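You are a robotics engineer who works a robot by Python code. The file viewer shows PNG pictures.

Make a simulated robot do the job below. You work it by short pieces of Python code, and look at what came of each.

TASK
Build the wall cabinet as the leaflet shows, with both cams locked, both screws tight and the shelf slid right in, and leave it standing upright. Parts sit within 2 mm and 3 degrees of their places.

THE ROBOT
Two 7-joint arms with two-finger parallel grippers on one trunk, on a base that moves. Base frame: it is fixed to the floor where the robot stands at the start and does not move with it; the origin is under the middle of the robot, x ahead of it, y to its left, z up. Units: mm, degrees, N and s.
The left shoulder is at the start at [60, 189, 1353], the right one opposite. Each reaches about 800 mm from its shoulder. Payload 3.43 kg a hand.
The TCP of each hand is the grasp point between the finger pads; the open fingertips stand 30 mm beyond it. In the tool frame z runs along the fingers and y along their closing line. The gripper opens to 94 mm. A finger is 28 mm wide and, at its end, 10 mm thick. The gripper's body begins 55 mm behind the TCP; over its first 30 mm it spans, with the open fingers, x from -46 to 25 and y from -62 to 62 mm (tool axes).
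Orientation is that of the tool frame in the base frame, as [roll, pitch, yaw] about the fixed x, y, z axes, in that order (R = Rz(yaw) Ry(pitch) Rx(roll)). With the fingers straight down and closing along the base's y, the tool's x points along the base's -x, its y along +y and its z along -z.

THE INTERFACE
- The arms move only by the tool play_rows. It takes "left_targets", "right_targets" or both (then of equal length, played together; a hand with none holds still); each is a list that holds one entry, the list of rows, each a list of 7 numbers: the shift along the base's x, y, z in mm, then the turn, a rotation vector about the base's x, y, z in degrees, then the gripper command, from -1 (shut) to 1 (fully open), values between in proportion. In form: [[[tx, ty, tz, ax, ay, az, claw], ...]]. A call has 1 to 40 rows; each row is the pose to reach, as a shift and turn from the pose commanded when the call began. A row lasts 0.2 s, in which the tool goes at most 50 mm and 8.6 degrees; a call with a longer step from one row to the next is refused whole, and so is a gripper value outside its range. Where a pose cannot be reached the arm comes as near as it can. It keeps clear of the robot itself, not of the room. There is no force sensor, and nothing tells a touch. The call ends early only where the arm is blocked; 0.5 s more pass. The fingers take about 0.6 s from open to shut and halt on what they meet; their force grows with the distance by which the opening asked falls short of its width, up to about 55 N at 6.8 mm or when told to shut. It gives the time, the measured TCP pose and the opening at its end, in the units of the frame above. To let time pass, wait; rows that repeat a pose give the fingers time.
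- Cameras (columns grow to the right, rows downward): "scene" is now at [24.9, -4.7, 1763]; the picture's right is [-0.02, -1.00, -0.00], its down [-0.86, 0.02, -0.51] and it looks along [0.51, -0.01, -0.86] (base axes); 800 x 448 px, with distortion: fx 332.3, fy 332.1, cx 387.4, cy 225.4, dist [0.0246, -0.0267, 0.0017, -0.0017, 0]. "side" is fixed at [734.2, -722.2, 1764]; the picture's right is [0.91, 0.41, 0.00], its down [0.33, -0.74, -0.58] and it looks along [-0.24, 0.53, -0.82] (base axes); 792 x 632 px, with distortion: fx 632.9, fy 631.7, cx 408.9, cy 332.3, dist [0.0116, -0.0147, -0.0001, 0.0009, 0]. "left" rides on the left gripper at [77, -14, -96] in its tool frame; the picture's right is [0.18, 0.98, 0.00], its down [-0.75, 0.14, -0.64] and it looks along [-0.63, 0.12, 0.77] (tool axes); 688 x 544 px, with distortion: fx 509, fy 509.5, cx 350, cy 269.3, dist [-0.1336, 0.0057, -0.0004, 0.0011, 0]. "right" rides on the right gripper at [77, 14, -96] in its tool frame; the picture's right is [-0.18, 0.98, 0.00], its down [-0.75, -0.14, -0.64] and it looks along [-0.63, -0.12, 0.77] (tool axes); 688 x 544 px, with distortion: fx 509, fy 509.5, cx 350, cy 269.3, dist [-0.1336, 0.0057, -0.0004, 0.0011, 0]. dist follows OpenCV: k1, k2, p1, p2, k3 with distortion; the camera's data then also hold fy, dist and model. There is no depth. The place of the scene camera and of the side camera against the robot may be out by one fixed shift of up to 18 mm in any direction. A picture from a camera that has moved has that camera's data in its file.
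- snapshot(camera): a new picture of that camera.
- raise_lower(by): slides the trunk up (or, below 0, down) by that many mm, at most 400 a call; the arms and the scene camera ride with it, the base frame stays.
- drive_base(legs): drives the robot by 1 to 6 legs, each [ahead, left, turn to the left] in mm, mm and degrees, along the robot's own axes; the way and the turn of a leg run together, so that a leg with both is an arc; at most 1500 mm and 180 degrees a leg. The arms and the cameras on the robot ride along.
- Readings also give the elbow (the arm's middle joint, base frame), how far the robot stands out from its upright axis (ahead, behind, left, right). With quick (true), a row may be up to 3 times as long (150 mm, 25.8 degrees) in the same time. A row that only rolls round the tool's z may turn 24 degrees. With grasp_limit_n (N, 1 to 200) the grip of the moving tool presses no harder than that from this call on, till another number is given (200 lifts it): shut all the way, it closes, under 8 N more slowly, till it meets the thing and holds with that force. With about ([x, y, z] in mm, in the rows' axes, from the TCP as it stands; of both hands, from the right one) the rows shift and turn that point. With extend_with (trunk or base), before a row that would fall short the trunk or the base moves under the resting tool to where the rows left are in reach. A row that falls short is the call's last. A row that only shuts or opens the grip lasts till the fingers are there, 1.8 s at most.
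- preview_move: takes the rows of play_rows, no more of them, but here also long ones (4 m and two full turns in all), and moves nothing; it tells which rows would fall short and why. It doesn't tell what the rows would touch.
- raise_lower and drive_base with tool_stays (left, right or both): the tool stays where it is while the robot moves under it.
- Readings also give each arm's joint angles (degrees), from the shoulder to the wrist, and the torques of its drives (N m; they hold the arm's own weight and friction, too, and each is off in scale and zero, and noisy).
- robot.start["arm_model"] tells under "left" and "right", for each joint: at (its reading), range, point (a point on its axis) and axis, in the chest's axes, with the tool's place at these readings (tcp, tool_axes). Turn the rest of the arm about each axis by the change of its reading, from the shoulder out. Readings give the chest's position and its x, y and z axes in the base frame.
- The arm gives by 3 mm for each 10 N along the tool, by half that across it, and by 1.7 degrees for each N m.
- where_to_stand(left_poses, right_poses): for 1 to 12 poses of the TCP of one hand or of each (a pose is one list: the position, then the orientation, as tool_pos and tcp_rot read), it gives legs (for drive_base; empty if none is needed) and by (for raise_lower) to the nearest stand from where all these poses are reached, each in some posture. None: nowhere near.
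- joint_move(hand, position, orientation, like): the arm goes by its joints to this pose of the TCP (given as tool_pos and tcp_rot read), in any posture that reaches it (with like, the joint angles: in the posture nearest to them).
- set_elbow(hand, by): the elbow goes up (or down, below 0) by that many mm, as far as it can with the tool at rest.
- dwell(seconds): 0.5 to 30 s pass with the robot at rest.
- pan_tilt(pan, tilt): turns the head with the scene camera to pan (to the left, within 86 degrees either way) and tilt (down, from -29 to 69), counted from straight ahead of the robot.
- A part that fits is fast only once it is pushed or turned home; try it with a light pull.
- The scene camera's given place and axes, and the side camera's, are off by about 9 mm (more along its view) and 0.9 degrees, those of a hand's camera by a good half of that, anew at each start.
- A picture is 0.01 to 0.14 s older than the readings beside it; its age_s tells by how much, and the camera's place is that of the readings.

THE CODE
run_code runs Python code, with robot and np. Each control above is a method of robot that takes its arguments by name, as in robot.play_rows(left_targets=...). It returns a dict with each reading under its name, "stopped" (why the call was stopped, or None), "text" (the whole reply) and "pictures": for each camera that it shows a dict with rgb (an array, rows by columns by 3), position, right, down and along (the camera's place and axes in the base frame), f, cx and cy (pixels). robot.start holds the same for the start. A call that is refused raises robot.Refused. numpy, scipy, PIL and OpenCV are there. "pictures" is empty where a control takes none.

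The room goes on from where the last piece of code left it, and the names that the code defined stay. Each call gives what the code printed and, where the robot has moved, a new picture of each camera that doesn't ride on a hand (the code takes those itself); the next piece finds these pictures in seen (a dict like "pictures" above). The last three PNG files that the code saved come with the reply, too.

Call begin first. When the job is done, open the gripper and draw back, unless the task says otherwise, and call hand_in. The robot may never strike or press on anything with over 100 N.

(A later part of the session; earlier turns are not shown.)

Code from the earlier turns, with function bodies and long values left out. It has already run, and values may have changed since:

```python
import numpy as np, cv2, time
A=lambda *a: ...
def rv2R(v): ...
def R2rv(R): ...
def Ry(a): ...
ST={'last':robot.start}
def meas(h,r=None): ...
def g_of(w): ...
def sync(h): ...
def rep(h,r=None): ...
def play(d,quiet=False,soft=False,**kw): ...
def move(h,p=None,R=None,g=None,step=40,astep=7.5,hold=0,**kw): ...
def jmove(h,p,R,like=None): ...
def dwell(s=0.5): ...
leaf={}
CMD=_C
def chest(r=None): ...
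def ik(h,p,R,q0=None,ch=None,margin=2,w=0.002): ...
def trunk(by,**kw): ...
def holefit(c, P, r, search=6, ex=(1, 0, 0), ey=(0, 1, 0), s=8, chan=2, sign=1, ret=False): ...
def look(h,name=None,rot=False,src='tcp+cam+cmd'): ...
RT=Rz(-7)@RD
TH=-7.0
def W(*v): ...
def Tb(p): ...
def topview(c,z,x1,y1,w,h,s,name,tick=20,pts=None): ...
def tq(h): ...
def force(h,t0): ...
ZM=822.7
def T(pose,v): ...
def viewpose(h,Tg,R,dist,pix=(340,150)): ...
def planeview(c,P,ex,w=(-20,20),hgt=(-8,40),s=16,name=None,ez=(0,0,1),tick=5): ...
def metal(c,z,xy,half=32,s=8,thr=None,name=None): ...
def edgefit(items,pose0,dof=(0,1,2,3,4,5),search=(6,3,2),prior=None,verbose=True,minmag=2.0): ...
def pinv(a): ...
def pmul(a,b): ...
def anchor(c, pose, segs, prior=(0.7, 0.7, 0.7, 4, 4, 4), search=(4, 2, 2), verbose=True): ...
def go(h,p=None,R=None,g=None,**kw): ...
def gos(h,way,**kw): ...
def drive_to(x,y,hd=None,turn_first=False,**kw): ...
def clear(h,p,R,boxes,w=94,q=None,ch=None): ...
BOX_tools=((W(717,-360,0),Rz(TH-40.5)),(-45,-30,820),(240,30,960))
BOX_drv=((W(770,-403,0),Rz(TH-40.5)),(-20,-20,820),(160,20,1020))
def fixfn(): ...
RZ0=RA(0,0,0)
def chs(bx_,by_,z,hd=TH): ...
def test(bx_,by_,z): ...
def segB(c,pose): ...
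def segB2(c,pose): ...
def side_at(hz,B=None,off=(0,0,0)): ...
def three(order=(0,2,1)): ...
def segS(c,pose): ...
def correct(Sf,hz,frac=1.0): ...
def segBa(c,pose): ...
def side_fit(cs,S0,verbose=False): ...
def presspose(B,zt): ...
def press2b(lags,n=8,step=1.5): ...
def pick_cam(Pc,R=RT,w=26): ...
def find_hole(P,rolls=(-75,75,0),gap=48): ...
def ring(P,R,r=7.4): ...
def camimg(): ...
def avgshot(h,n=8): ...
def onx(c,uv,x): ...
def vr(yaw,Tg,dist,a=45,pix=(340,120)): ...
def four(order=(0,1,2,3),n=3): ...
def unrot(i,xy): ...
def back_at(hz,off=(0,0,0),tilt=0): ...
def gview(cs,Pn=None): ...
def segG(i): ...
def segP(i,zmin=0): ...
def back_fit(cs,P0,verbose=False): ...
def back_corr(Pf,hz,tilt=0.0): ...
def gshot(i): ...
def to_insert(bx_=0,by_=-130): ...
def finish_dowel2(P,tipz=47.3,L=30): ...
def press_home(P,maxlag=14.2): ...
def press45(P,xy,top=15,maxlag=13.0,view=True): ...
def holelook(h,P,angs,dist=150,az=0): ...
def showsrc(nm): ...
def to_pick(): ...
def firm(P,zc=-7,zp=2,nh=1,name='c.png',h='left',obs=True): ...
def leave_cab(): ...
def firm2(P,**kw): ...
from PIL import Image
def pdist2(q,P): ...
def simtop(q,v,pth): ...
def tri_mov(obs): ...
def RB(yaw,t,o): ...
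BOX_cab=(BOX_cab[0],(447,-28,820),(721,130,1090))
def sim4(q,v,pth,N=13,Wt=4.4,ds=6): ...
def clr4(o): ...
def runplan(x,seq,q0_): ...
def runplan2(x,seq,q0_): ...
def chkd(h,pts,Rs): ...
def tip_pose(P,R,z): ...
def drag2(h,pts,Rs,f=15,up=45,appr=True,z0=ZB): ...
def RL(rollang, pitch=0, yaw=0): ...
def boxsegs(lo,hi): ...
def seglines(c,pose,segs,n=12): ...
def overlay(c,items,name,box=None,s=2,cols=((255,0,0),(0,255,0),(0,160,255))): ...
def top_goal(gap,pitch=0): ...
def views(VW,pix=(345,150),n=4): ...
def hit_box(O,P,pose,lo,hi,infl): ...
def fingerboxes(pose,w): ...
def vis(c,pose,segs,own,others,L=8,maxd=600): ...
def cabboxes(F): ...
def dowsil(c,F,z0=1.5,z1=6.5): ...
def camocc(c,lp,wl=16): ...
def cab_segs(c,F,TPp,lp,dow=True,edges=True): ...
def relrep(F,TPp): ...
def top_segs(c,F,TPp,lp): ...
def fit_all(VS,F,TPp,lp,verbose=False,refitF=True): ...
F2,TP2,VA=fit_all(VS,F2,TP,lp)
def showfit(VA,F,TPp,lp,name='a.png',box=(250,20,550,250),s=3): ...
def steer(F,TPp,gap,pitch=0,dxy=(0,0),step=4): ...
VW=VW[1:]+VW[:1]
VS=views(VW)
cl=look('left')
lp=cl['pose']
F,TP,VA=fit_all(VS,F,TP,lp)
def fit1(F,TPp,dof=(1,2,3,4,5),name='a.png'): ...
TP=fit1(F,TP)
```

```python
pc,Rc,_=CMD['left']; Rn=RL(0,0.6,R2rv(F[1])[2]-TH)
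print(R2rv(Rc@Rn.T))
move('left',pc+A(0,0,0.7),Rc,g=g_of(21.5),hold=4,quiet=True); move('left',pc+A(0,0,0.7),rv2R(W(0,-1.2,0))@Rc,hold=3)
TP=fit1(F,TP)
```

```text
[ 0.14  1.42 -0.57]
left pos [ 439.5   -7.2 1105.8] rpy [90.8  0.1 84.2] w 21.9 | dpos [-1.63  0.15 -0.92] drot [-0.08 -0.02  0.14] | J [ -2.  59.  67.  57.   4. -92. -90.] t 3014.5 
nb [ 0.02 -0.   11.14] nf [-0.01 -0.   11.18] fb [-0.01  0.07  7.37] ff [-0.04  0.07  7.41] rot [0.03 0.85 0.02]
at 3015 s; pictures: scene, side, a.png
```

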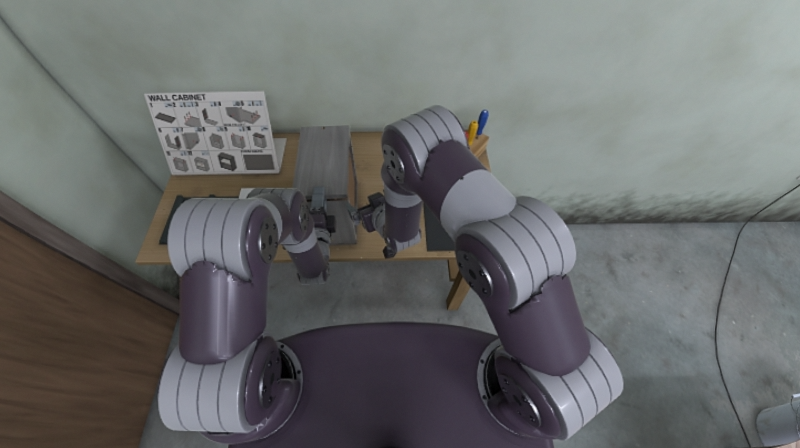

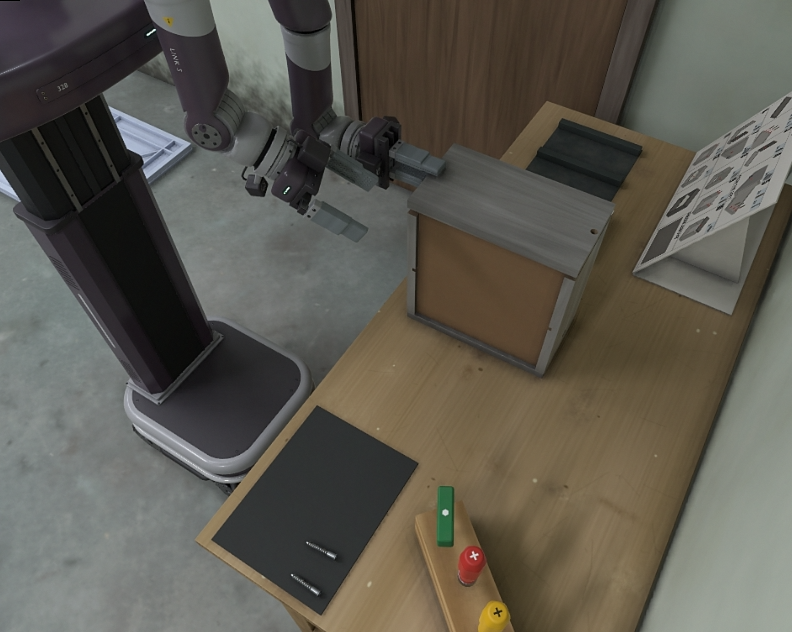

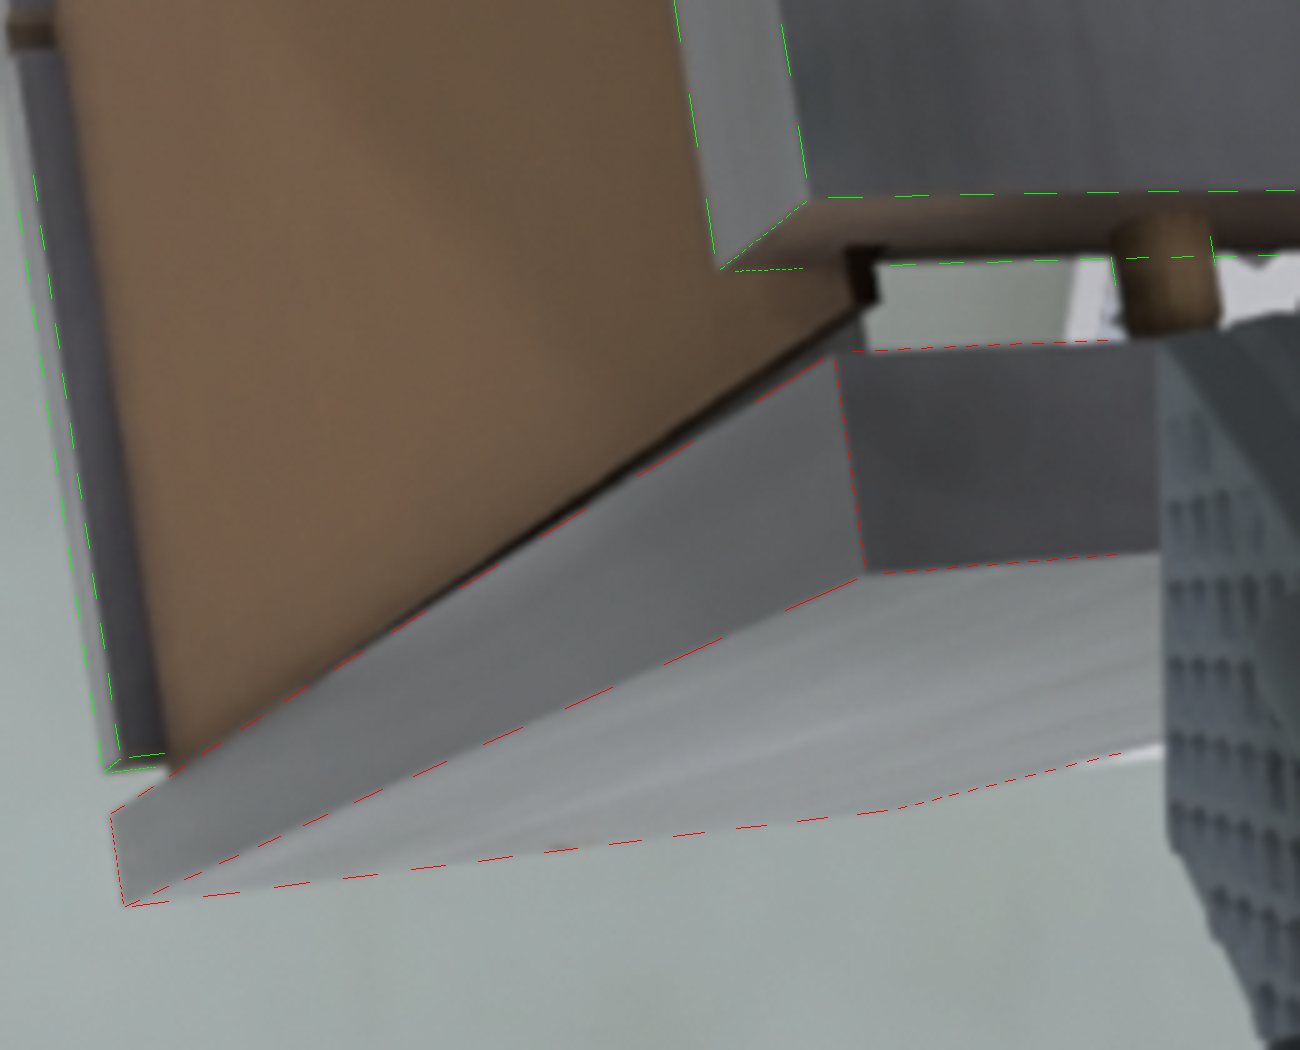

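```python
pc,Rc,_=CMD['left']; ex=F[1][:,0]
move('left',pc+A(0,0,1.0),hold=1,quiet=True)
move('left',pc+A(0,0,1.0)-ex*10,step=2,hold=1,quiet=True); TP=fit1(F,TP,name='b.png')
move('left',pc+A(0,0,0.6)-ex*26,step=2,hold=2,quiet=True)
TP=fit1(F,pmul(F,(A(0,0,8.),np.eye(3))))
```

```text
nb [ 0.01  0.08 11.86] nf [ 0.02  0.08 11.96] fb [-0.02  0.05  7.88] ff [-0.01  0.05  7.97] rot [ 0.06  0.9  -0.01]
nb [-0.01  0.04  5.51] nf [0.01 0.04 5.74] fb [-0.02 -0.03  7.99] ff [-0.   -0.03  8.21] rot [ 0.14 -0.56 -0.02]
at 3020 s; pictures: scene, side, b.png, a.png
```

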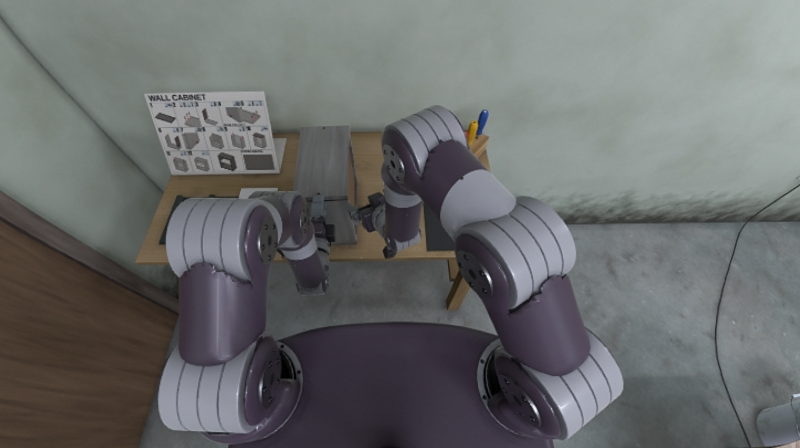

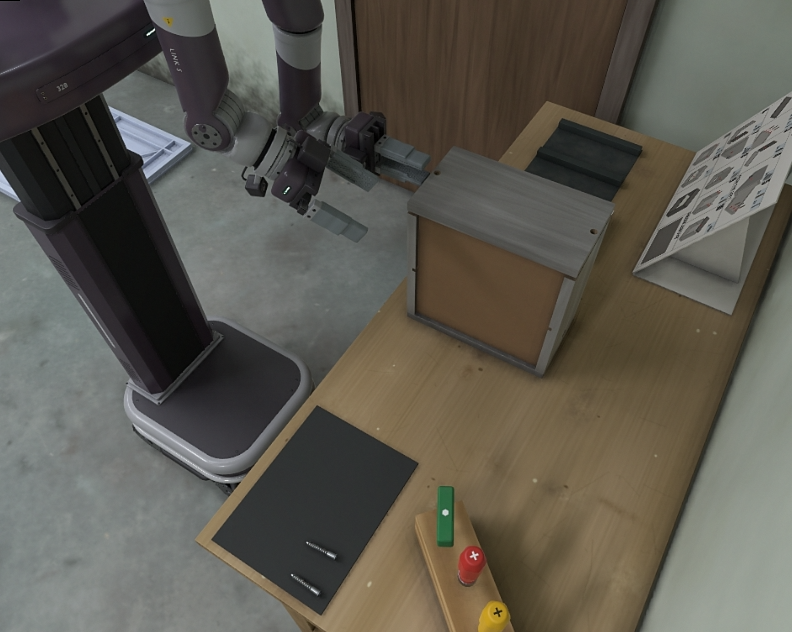

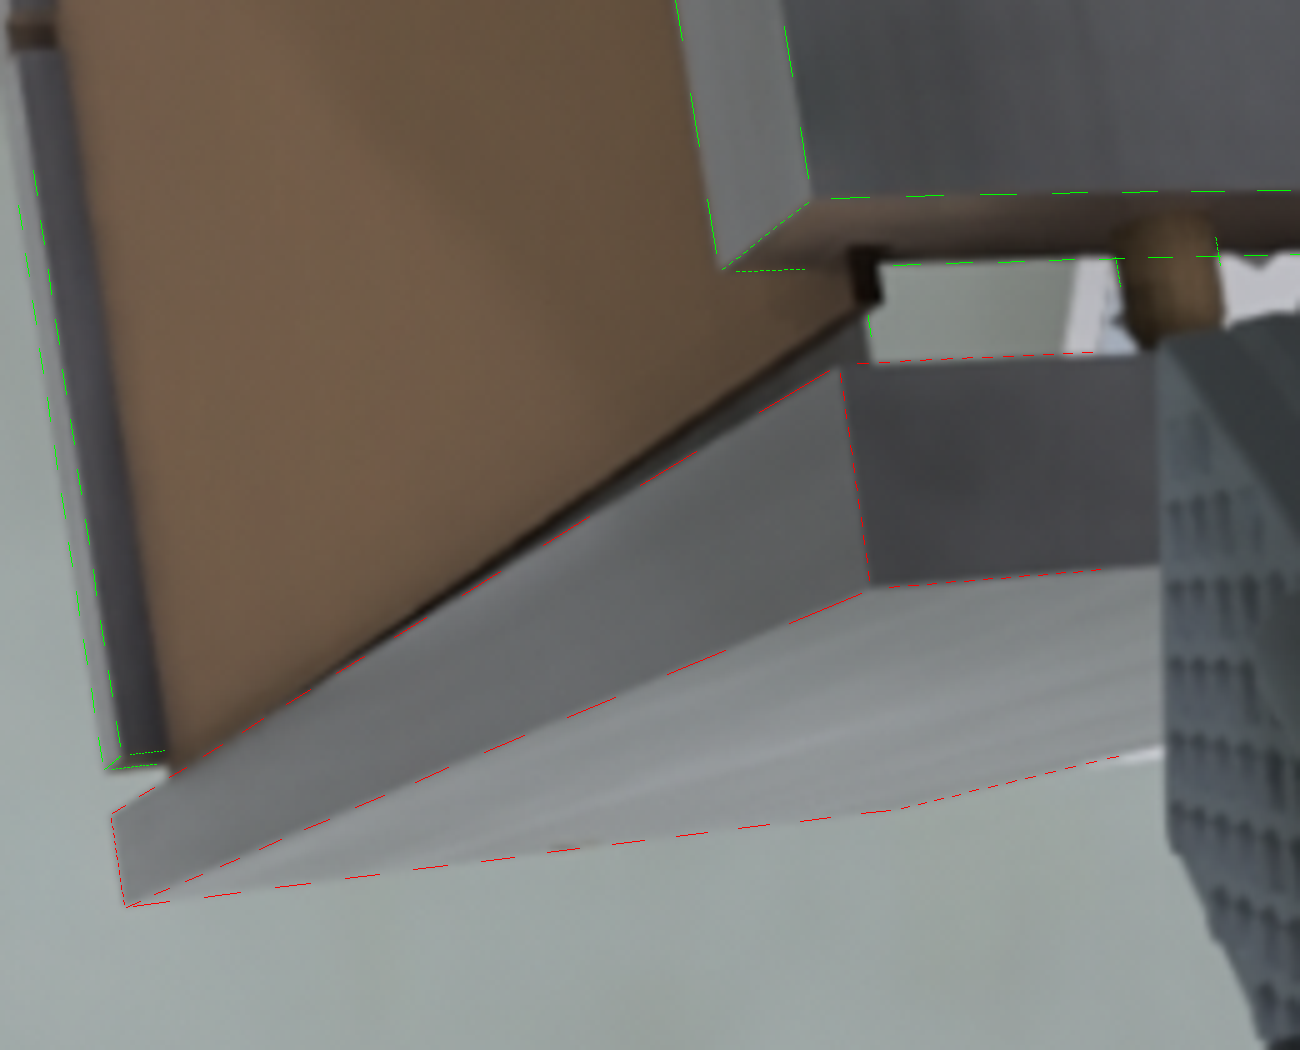

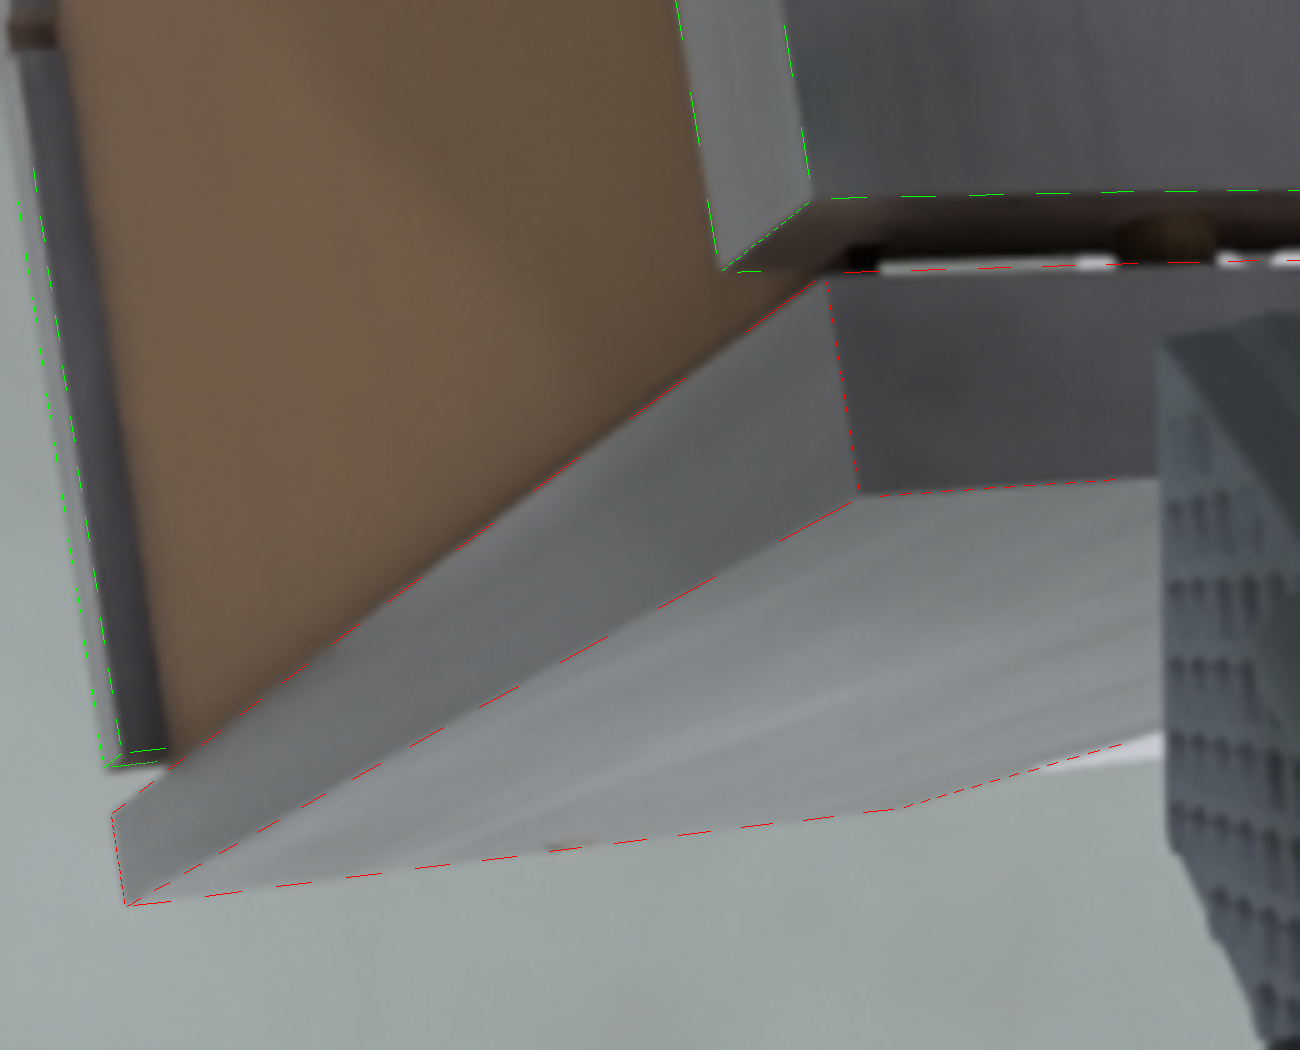

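```python
move('left',CMD['left'][0]-F[1][:,0]*25,step=10,quiet=True)
p,R_=vr(-20,W(420,-90,1110),260,52,pix=(345,150)); print(Tb(p)); go('right',p,R_,quiet=True)
go('left',W(380,55,1200),RL(0),quiet=True)
gos('left',[(W(370,55,1200),RL(0,45)),(W(340,55,1200),RZ0),(W(340,55,1200),RT,-1)],quiet=True); rep('left')
for bx__ in (130,180,230):
  ch_=chs(bx__,-132,1410)
  for P in ((465,52),(706,58)):
    r=ik('left',W(P[0],P[1],1128),RT,ch=ch_); print(bx__,P,r[0].round(),round(r[1],1))
```

```text
[ 366.99 -226.2  1157.36]
left pos [ 344.4   13.5 1200.5] rpy [179.5  -0.1 173.1] w 0.3 | dpos [0.23 0.35 0.5 ] drot [0.51 0.04 0.1 ] | J [ 0. 23. 33. 96. -1. 28.  1.] t 3030.1 
130 (465, 52) [ -1.  18.  46. 109.  -1.   6.   2.] 0.0
130 (706, 58) [ 0. 58. 17. 60. -0. 45.  0.] 0.0
180 (465, 52) [ -1.  14.  49. 118.   3.  -2.  -1.] 0.0
180 (706, 58) [ 0. 47. 25. 72. -0. 35.  0.] 0.0
230 (465, 52) [ -2.   8.  56. 125.   1.  -9.   1.] 0.0
230 (706, 58) [ 0. 38. 32. 83. -0. 27.  0.] 0.0
at 3030 s; pictures: scene, side
```

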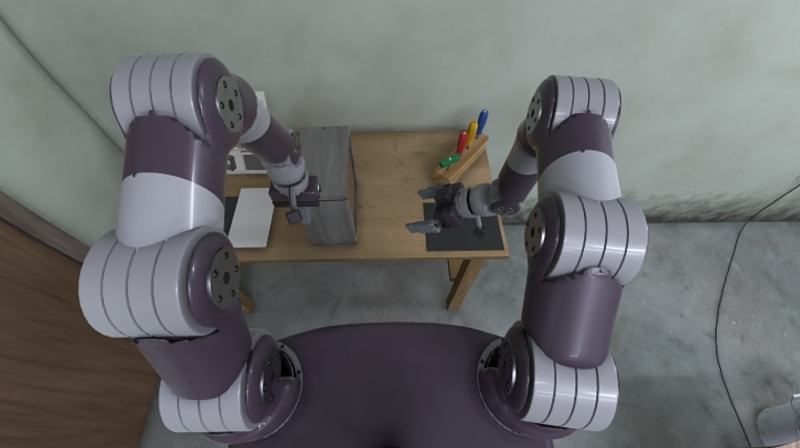

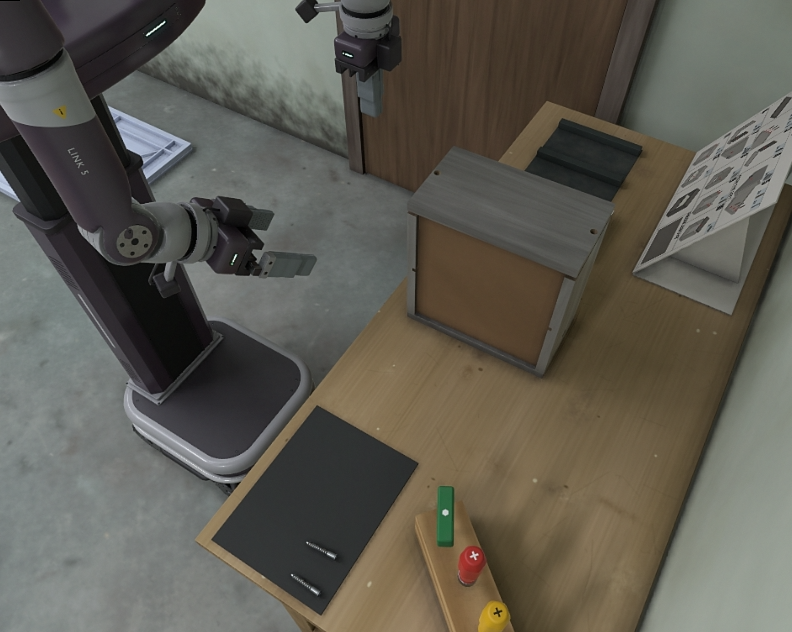

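```python
drive_to(115,-133,TH); CMD['left'][2]=-1
p,R_=vr(-12,W(590,-25,1088),320,64,pix=(345,62)); print(Tb(p),ik('right',p,R_)[0].round(),clear('right',p,R_,[BOX_cab,BOX_tools,BOX_drv]))
go('right',p,R_,g=1,hold=3,quiet=True)
def seam(name='a.png'):
    c=avgshot('right',4); O=T(F,A(127,-80,0))
    arr=planeview(c,O,F[1][:,0],(-145,145),(-12,30),5,name); return c
def press_top(x,y=-3,lag=12.5,extra=0):
    P=T(F,A(x,y,16.)); go('left',P+A(0,0,30+35),RT,g=-1,quiet=True,step=30); move('left',P+A(0,0,30+11),step=8,hold=2,quiet=True)
    t0=tq('left'); z=11; out=[]
    for i in range(16):
        z-=2; move('left',P+A(0,0,30+z),hold=1,quiet=True); zm=meas('left')[0][2]-P[2]-30; out.append((round(zm,1),round(force('left',t0)[2])))
        if zm-z>lag-1: break
    if extra:
        q_=lambda zz:(P+A(0,0,30+zz),RT,-1); play({'left':[q_(z-extra)]*2+[q_(z+2),q_(z+4),q_(z+4)]},soft=True,quiet=True); out.append(('post',ST['last']['stopped'],round(meas('left')[0][2]-P[2]-30,1)))
    print(x,[tuple(float(v) if not isinstance(v,(str,type(None))) else v for v in o_) for o_ in out])
    move('left',P+A(0,0,30+10),step=5,quiet=True); move('left',P+A(0,0,30+35),step=15,quiet=True)
seam('a.png'); press_top(250,lag=9); seam('b.png')
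```

```text
base [96.0, -147.2, -7.5] chest [102.2, -148.3, 1420.2] None []
base(table) (array([ 113.12, -134.42]), -7.5) L [ 550.13   55.56 1199.6 ] R [ 576.19 -226.47 1156.5 ]
[ 546.72 -229.86 1154.77] [ 14.  56.  21. 100. -95. -64.   4.] [171, 201, 230]
250 [(10.8, 0.0), (7.7, 2.0), (6.1, 4.0), (5.9, 8.0), (6.4, 12.0), (6.0, 17.0), (4.7, 21.0), (4.3, 24.0)]
at 3044 s; pictures: scene, side, a.png, b.png
```

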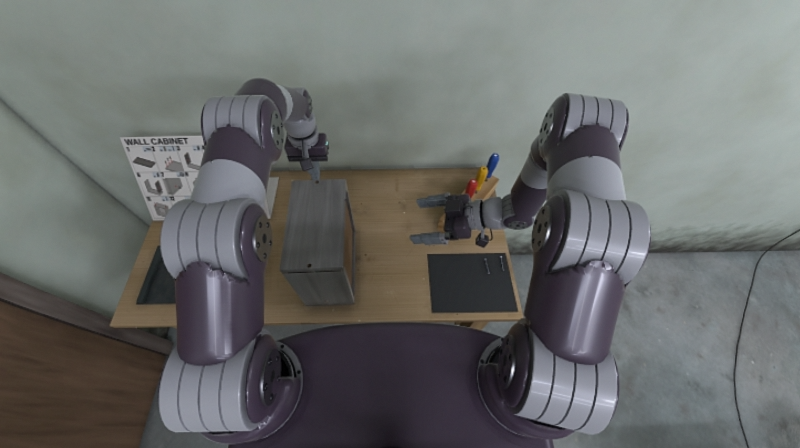

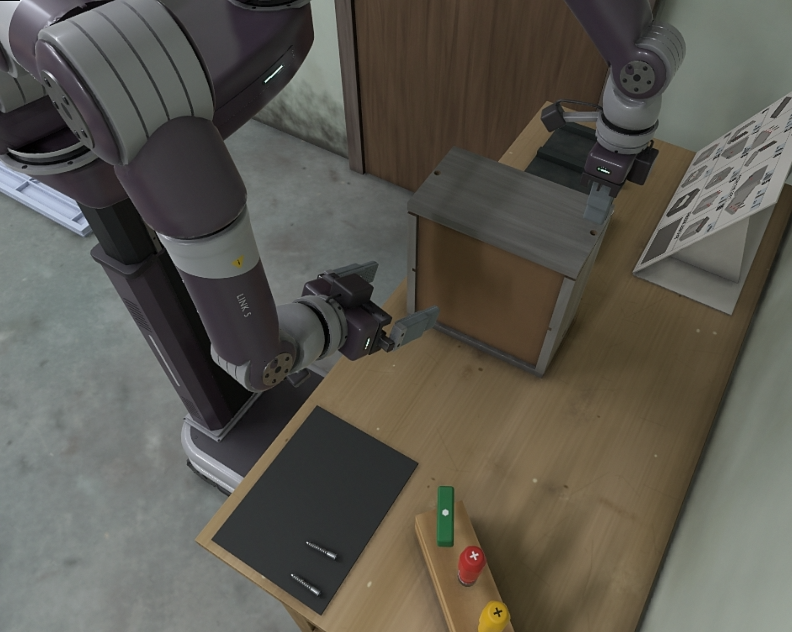

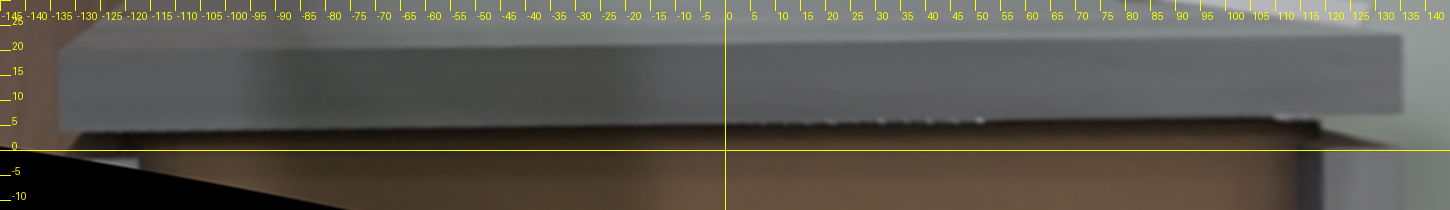

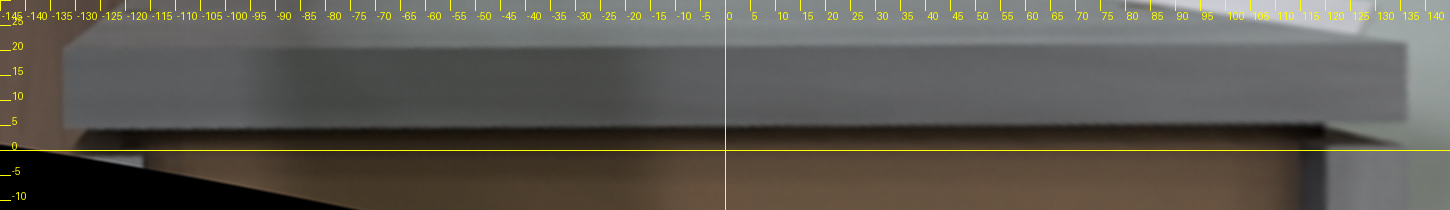

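```python
p,R_=vr(-12,W(590,-25,1088),330,62,pix=(345,84)); go('right',p,R_,hold=2,quiet=True)
press_top(250,lag=13); seam('a.png'); press_top(6,lag=13); seam('b.png')
```

```text
250 [(11.0, 0.0), (8.6, 1.0), (5.9, 1.0), (4.7, 2.0), (4.6, 9.0), (4.6, 14.0), (4.6, 20.0), (4.5, 26.0), (3.5, 31.0), (3.1, 35.0)]
6 [(10.5, 2.0), (8.0, 2.0), (6.9, 2.0), (5.5, 5.0), (5.3, 11.0), (5.4, 20.0), (4.9, 25.0), (3.7, 30.0), (3.3, 36.0), (2.8, 41.0), (1.9, 47.0)]
at 3065 s; pictures: scene, side, a.png, b.png
```

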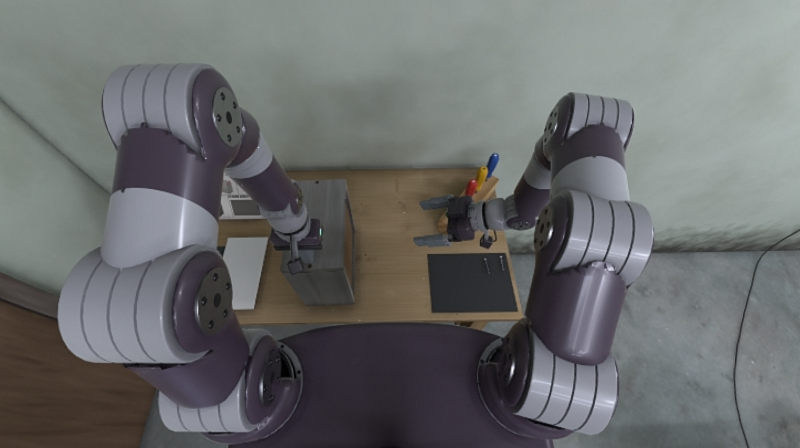

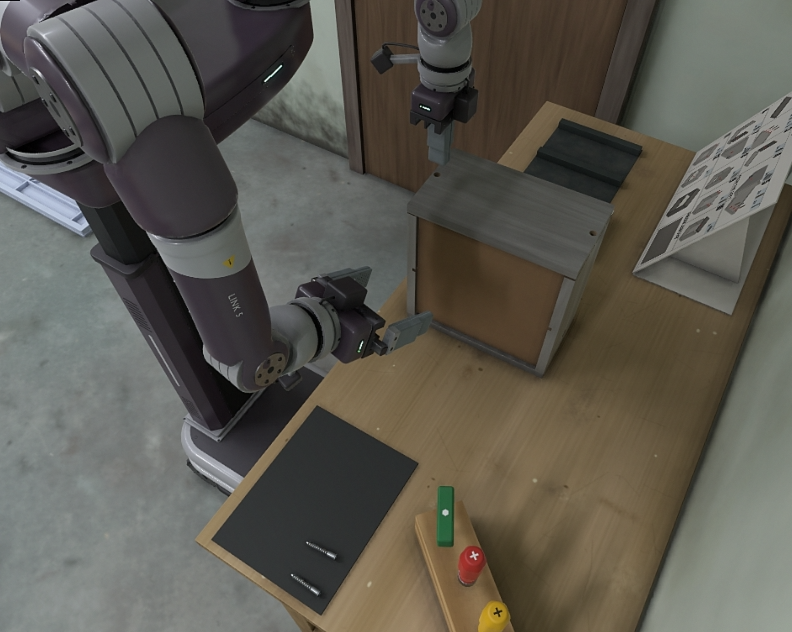

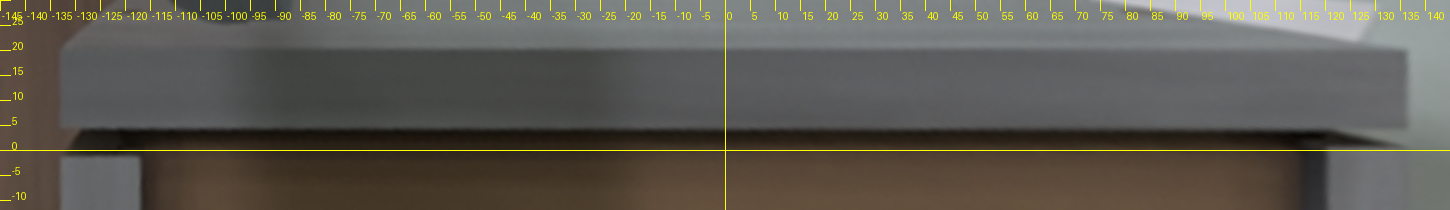

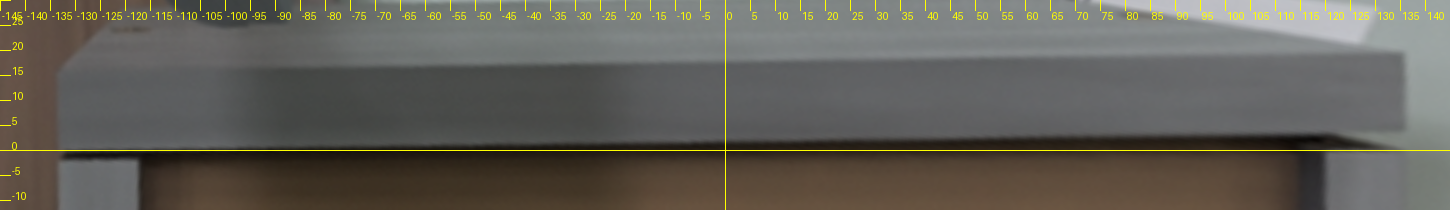

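```python
press_top(250,lag=12.5,extra=9); seam('a.png'); press_top(6,lag=11.5,extra=6); seam('b.png')
```

```text
250 [(10.5, 1.0), (8.1, 0.0), (6.4, 0.0), (6.4, 1.0), (4.5, 6.0), (4.4, 12.0), (4.4, 16.0), (4.3, 23.0), (3.4, 28.0), (3.0, 33.0), ('post', None, -0.7)]
6 [(12.0, 2.0), (7.9, 2.0), (6.9, 3.0), (5.5, 2.0), (1.7, -1.0), (2.5, 8.0), (2.5, 14.0), (2.5, 21.0), (2.5, 26.0), (2.1, 41.0), ('post', None, 0.4)]
at 3089 s; pictures: scene, side, a.png, b.png
```

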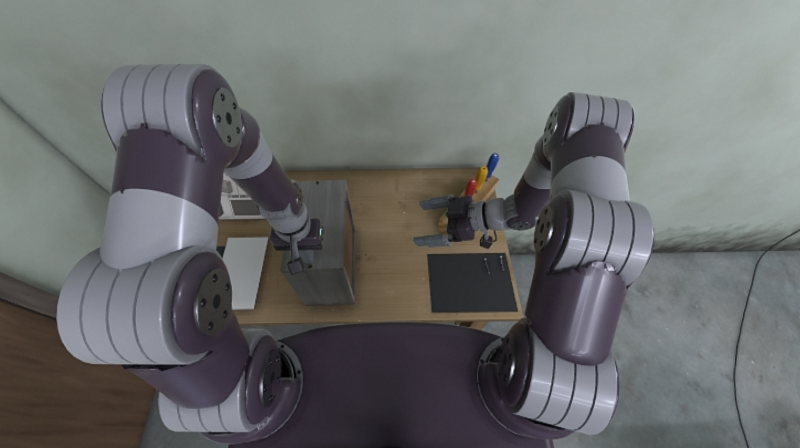

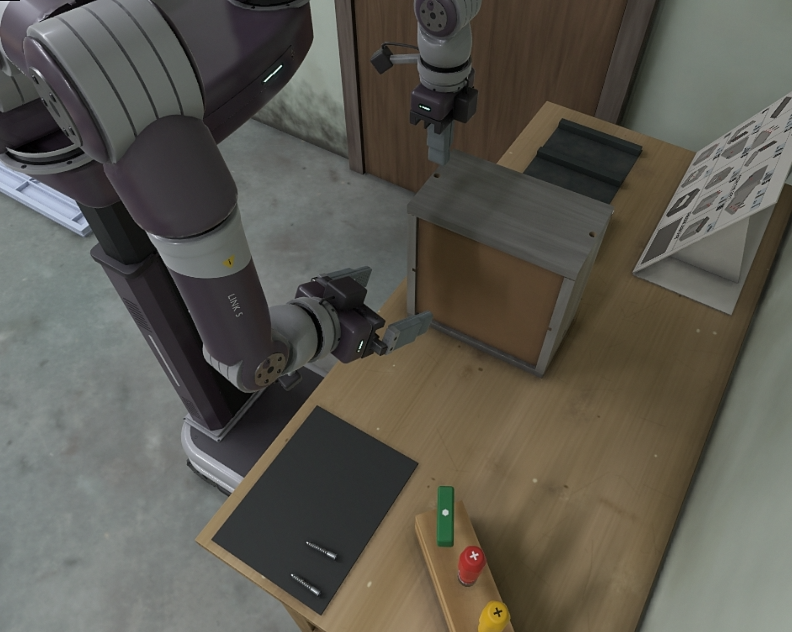

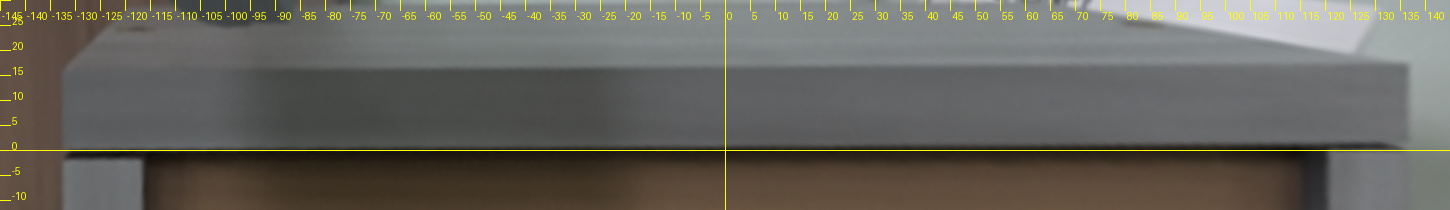

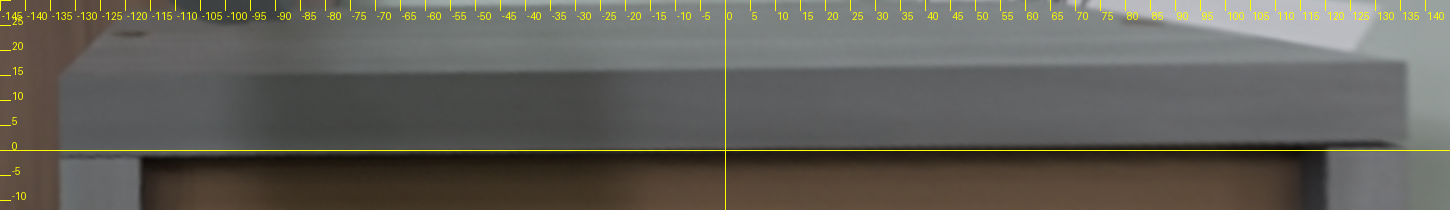

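```python
press_top(252,y=-12,lag=12.5,extra=11); press_top(4,y=-12,lag=11.5,extra=7); seam('b.png')
```

```text
252 [(11.0, 1.0), (8.8, 2.0), (6.4, 0.0), (3.8, 0.0), (1.3, 1.0), (1.2, 4.0), (1.2, 11.0), (1.1, 18.0), (1.1, 23.0), (1.1, 25.0), (1.1, 35.0), ('post', None, -0.2)]
4 [(11.5, 0.0), (9.2, 0.0), (6.4, 1.0), (5.5, 1.0), (2.7, 0.0), (1.4, -3.0), (-0.0, 6.0), (-0.0, 19.0), (-0.0, 18.0), (-0.1, 28.0), (-0.1, 36.0), ('post', None, -0.5)]
at 3114 s; pictures: scene, side, b.png
```

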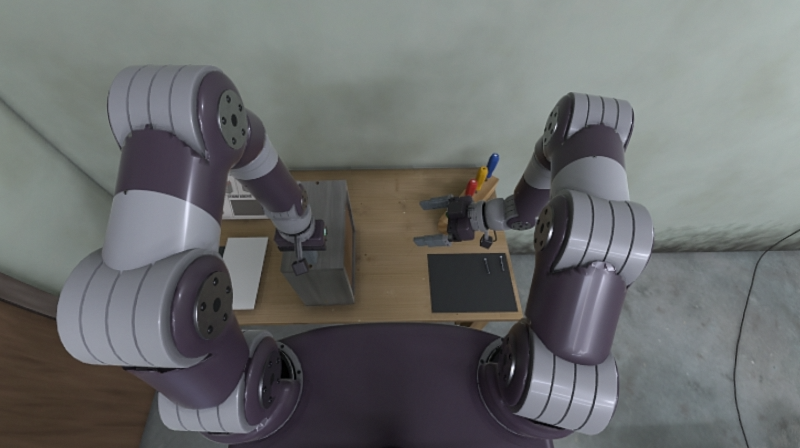

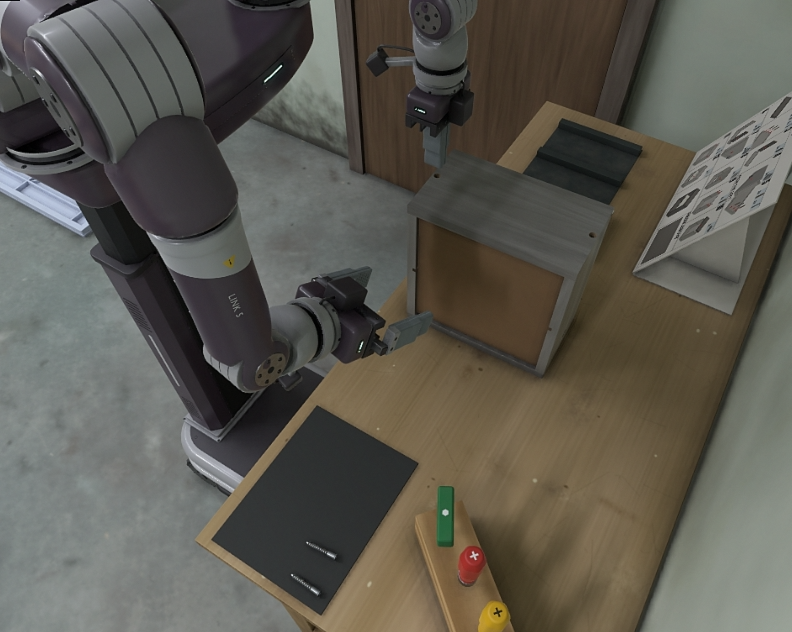

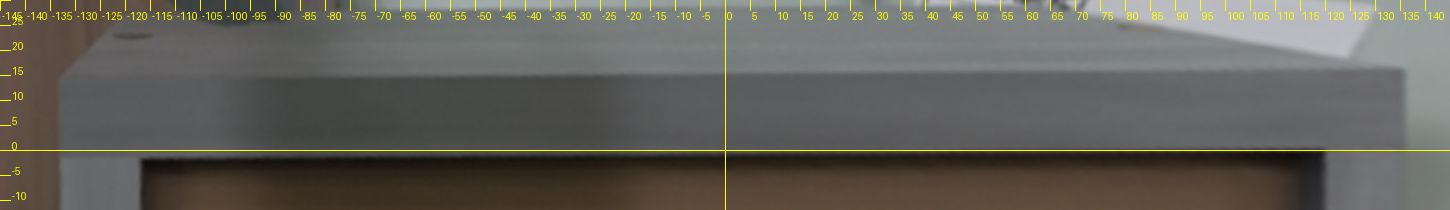

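```python
L_=list(leaf.values()) if isinstance(leaf,dict) else list(leaf)
print([type(x) for x in L_])
ims=[(x['rgb'] if isinstance(x,dict) else x) for x in L_]
print([i.shape for i in ims])
ims=[i[::-1,::-1] for i in ims]
n_=len(ims); 
for k,nm in enumerate('abc'):
    sub=ims[2*k:2*k+2]
    if sub: Image.fromarray(np.hstack(sub)).save(nm+'.png')
```

```text
[<class 'dict'>, <class 'dict'>, <class 'dict'>, <class 'dict'>, <class 'dict'>, <class 'dict'>, <class 'dict'>, <class 'dict'>]
[(544, 688, 3), (544, 688, 3), (544, 688, 3), (544, 688, 3), (544, 688, 3), (544, 688, 3), (544, 688, 3), (544, 688, 3)]
at 3114 s; pictures: a.png, b.png, c.png
```

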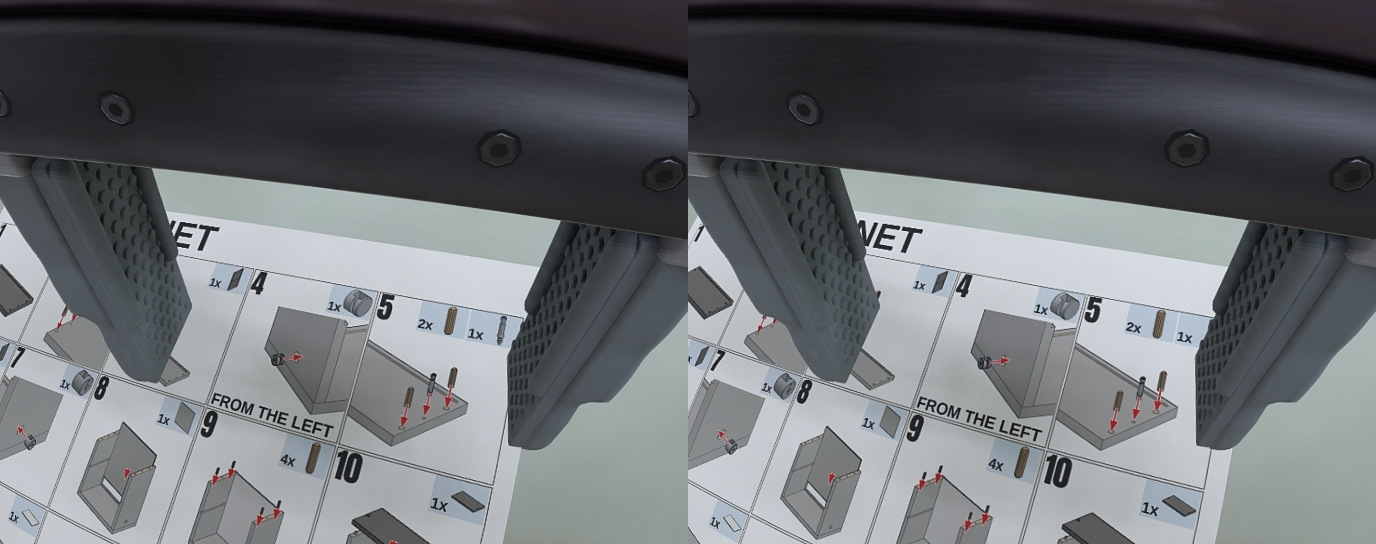

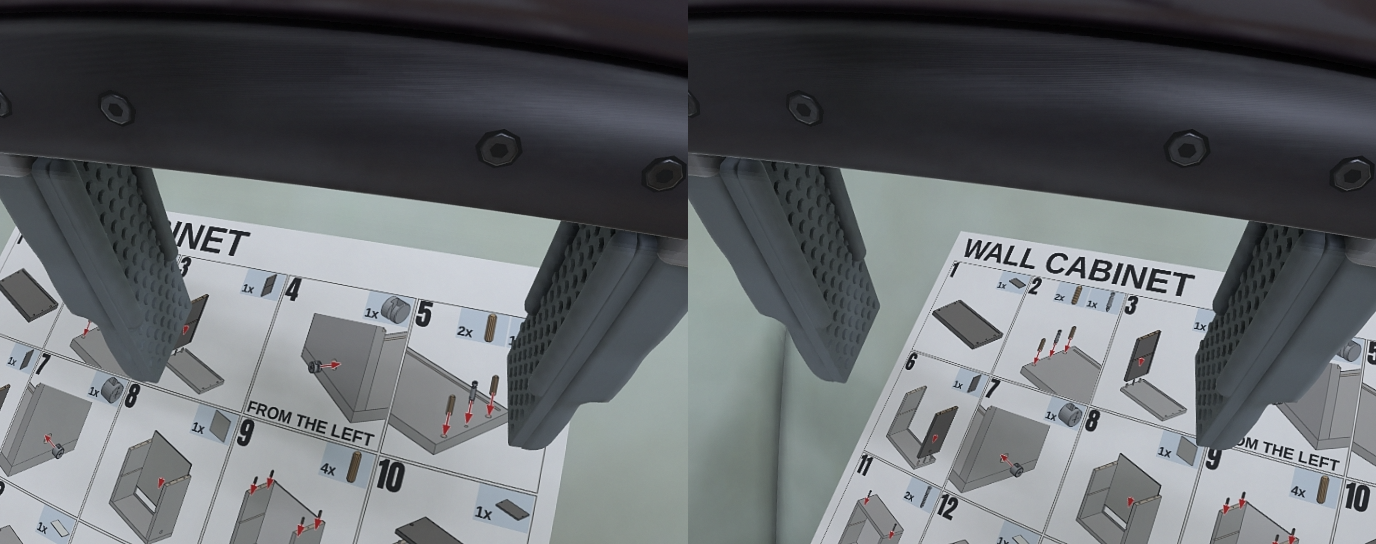

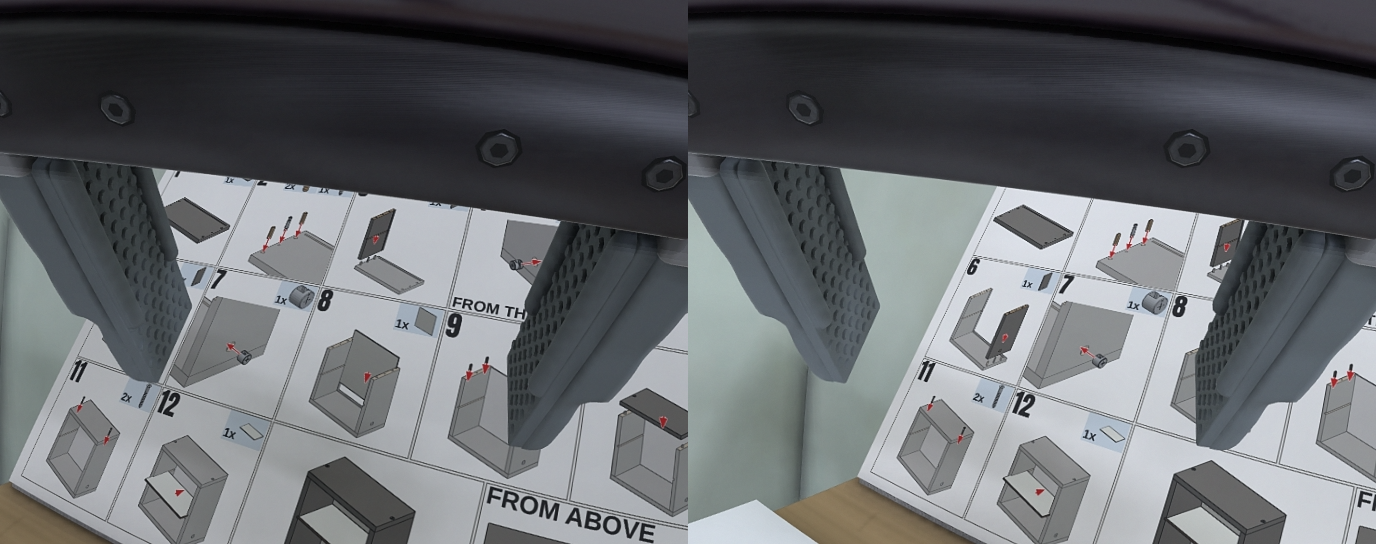

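```python
go('left',W(520,40,1210),RT,g=1,quiet=True)
p=viewpose('left',T(F,A(0,0,16.)),RT,150,(345,110)); go('left',p,RT,hold=3,quiet=True); c=avgshot('left',4)
f=holefit(c,T(F,A(0,0,16.)),3.7,search=6); print('near hole',Tb(f['P']),f['r'],f['rms']); planeview(c,f['P'],W(0,-1,0),(-15,15),(-15,15),16,'a.png',ez=W(1,0,0)); SH={'n':f['P']}
p=viewpose('left',T(F,A(254,0,16.)),RT,160,(345,130)); go('left',p,RT,hold=3,quiet=True); c=avgshot('left',4)
f=holefit(c,T(F,A(254,0,16.)),3.7,search=6); print('far hole',Tb(f['P']),f['r'],f['rms']); SH['f']=f['P']
go('left',W(560,30,1215),RT,quiet=True)
go('right',W(480,-300,1200),CMD['right'][1],quiet=True)
jmove('right',W(500,-330,1180),RT,like=[5,30,25,95,0,30,-5]); sync('right'); sync('left')
to_pick()
go('left',W(430,-140,1165),RT,quiet=True)
```

```text
near hole [ 455.58   52.94 1100.34] 3.95408078545104 0.4123131305353468
far hole [ 708.88   58.76 1100.34] 3.880935929533889 0.5453665185654607
right pos [ 457.  -388.6 1181. ] rpy [-179.9    0.   172.9] w 93.8 | dpos [ 0.94 -0.13  1.  ] drot [-0.1   0.01 -0.1 ] | J [  1.  23.  29. 110.  -0.  18.  -1.] t 3125.0 
base [-75.5, -295.1, -7.4] chest [-69.4, -292.8, 1418.0] None []
base(table) (array([ -38.96, -302.2 ]), -7.4) L [ 406.   -138.45 1216.9 ] R [ 347.21 -494.17 1180.  ]
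chest [-74.1, -294.4, 1344.3] None []
[ 404.87 -136.68 1144.3 ] [ 346.69 -494.84 1107.  ]
at 3131 s; pictures: scene, side, a.png
```

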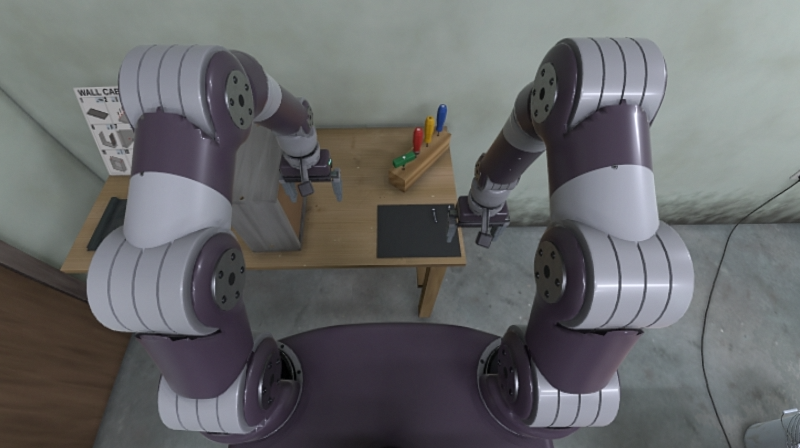

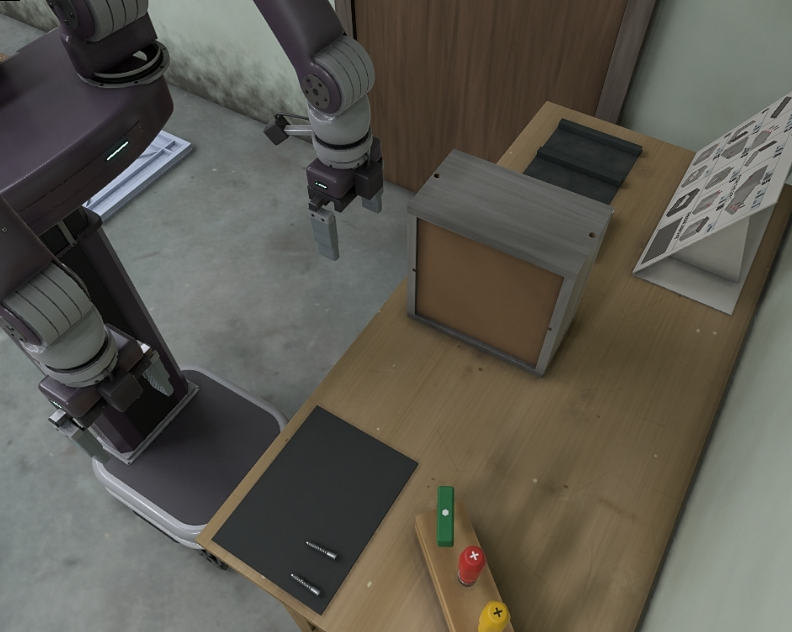

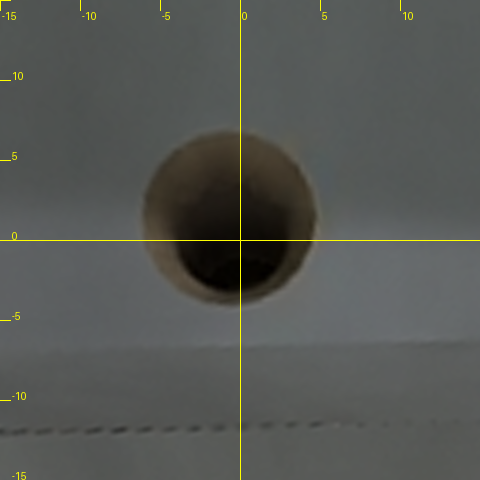

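```python
SH['n']=SH['n']+W(1.4,0.7,0); SH['f']=SH['f']+W(1.4,0.7,0)
drive_to(45,-300,TH); trunk(1325-chest()[0][2]); dwell(0.5); sync('left'); sync('right')
def measure_screw(xy,name='a.png'):
    res=[]
    for z in (895,880):
        go('right',W(xy[0]-8,xy[1],z),RT,g=g_of(60),quiet=True,hold=3); c=look('right'); m=metal(c,ZM+4,xy,half=38,name=name); print(m); res.append(m)
    return res,c
res,c=measure_screw((571,-458.5)); topview(c,ZM+4,605,-440,40,70,14,'b.png',tick=5)
```

```text
base [9.7, -303.4, -7.6] chest [11.9, -302.0, 1343.7] None []
base(table) (array([  46.39, -299.88]), -7.6) L [ 514.15 -137.97 1163.8 ] R [ 431.36 -494.32 1106.7 ]
chest [10.6, -301.2, 1325.8] None []
{'c': array([ 567.83, -458.62]), 'd': array([-1.  , -0.08]), 'L': np.float64(53.90688718542454), 'a': np.float64(275.640625)}
{'c': array([ 567.85, -458.77]), 'd': array([-1.  , -0.08]), 'L': np.float64(53.89646196749191), 'a': np.float64(274.046875)}
at 3139 s; pictures: scene, side, a.png, b.png
```

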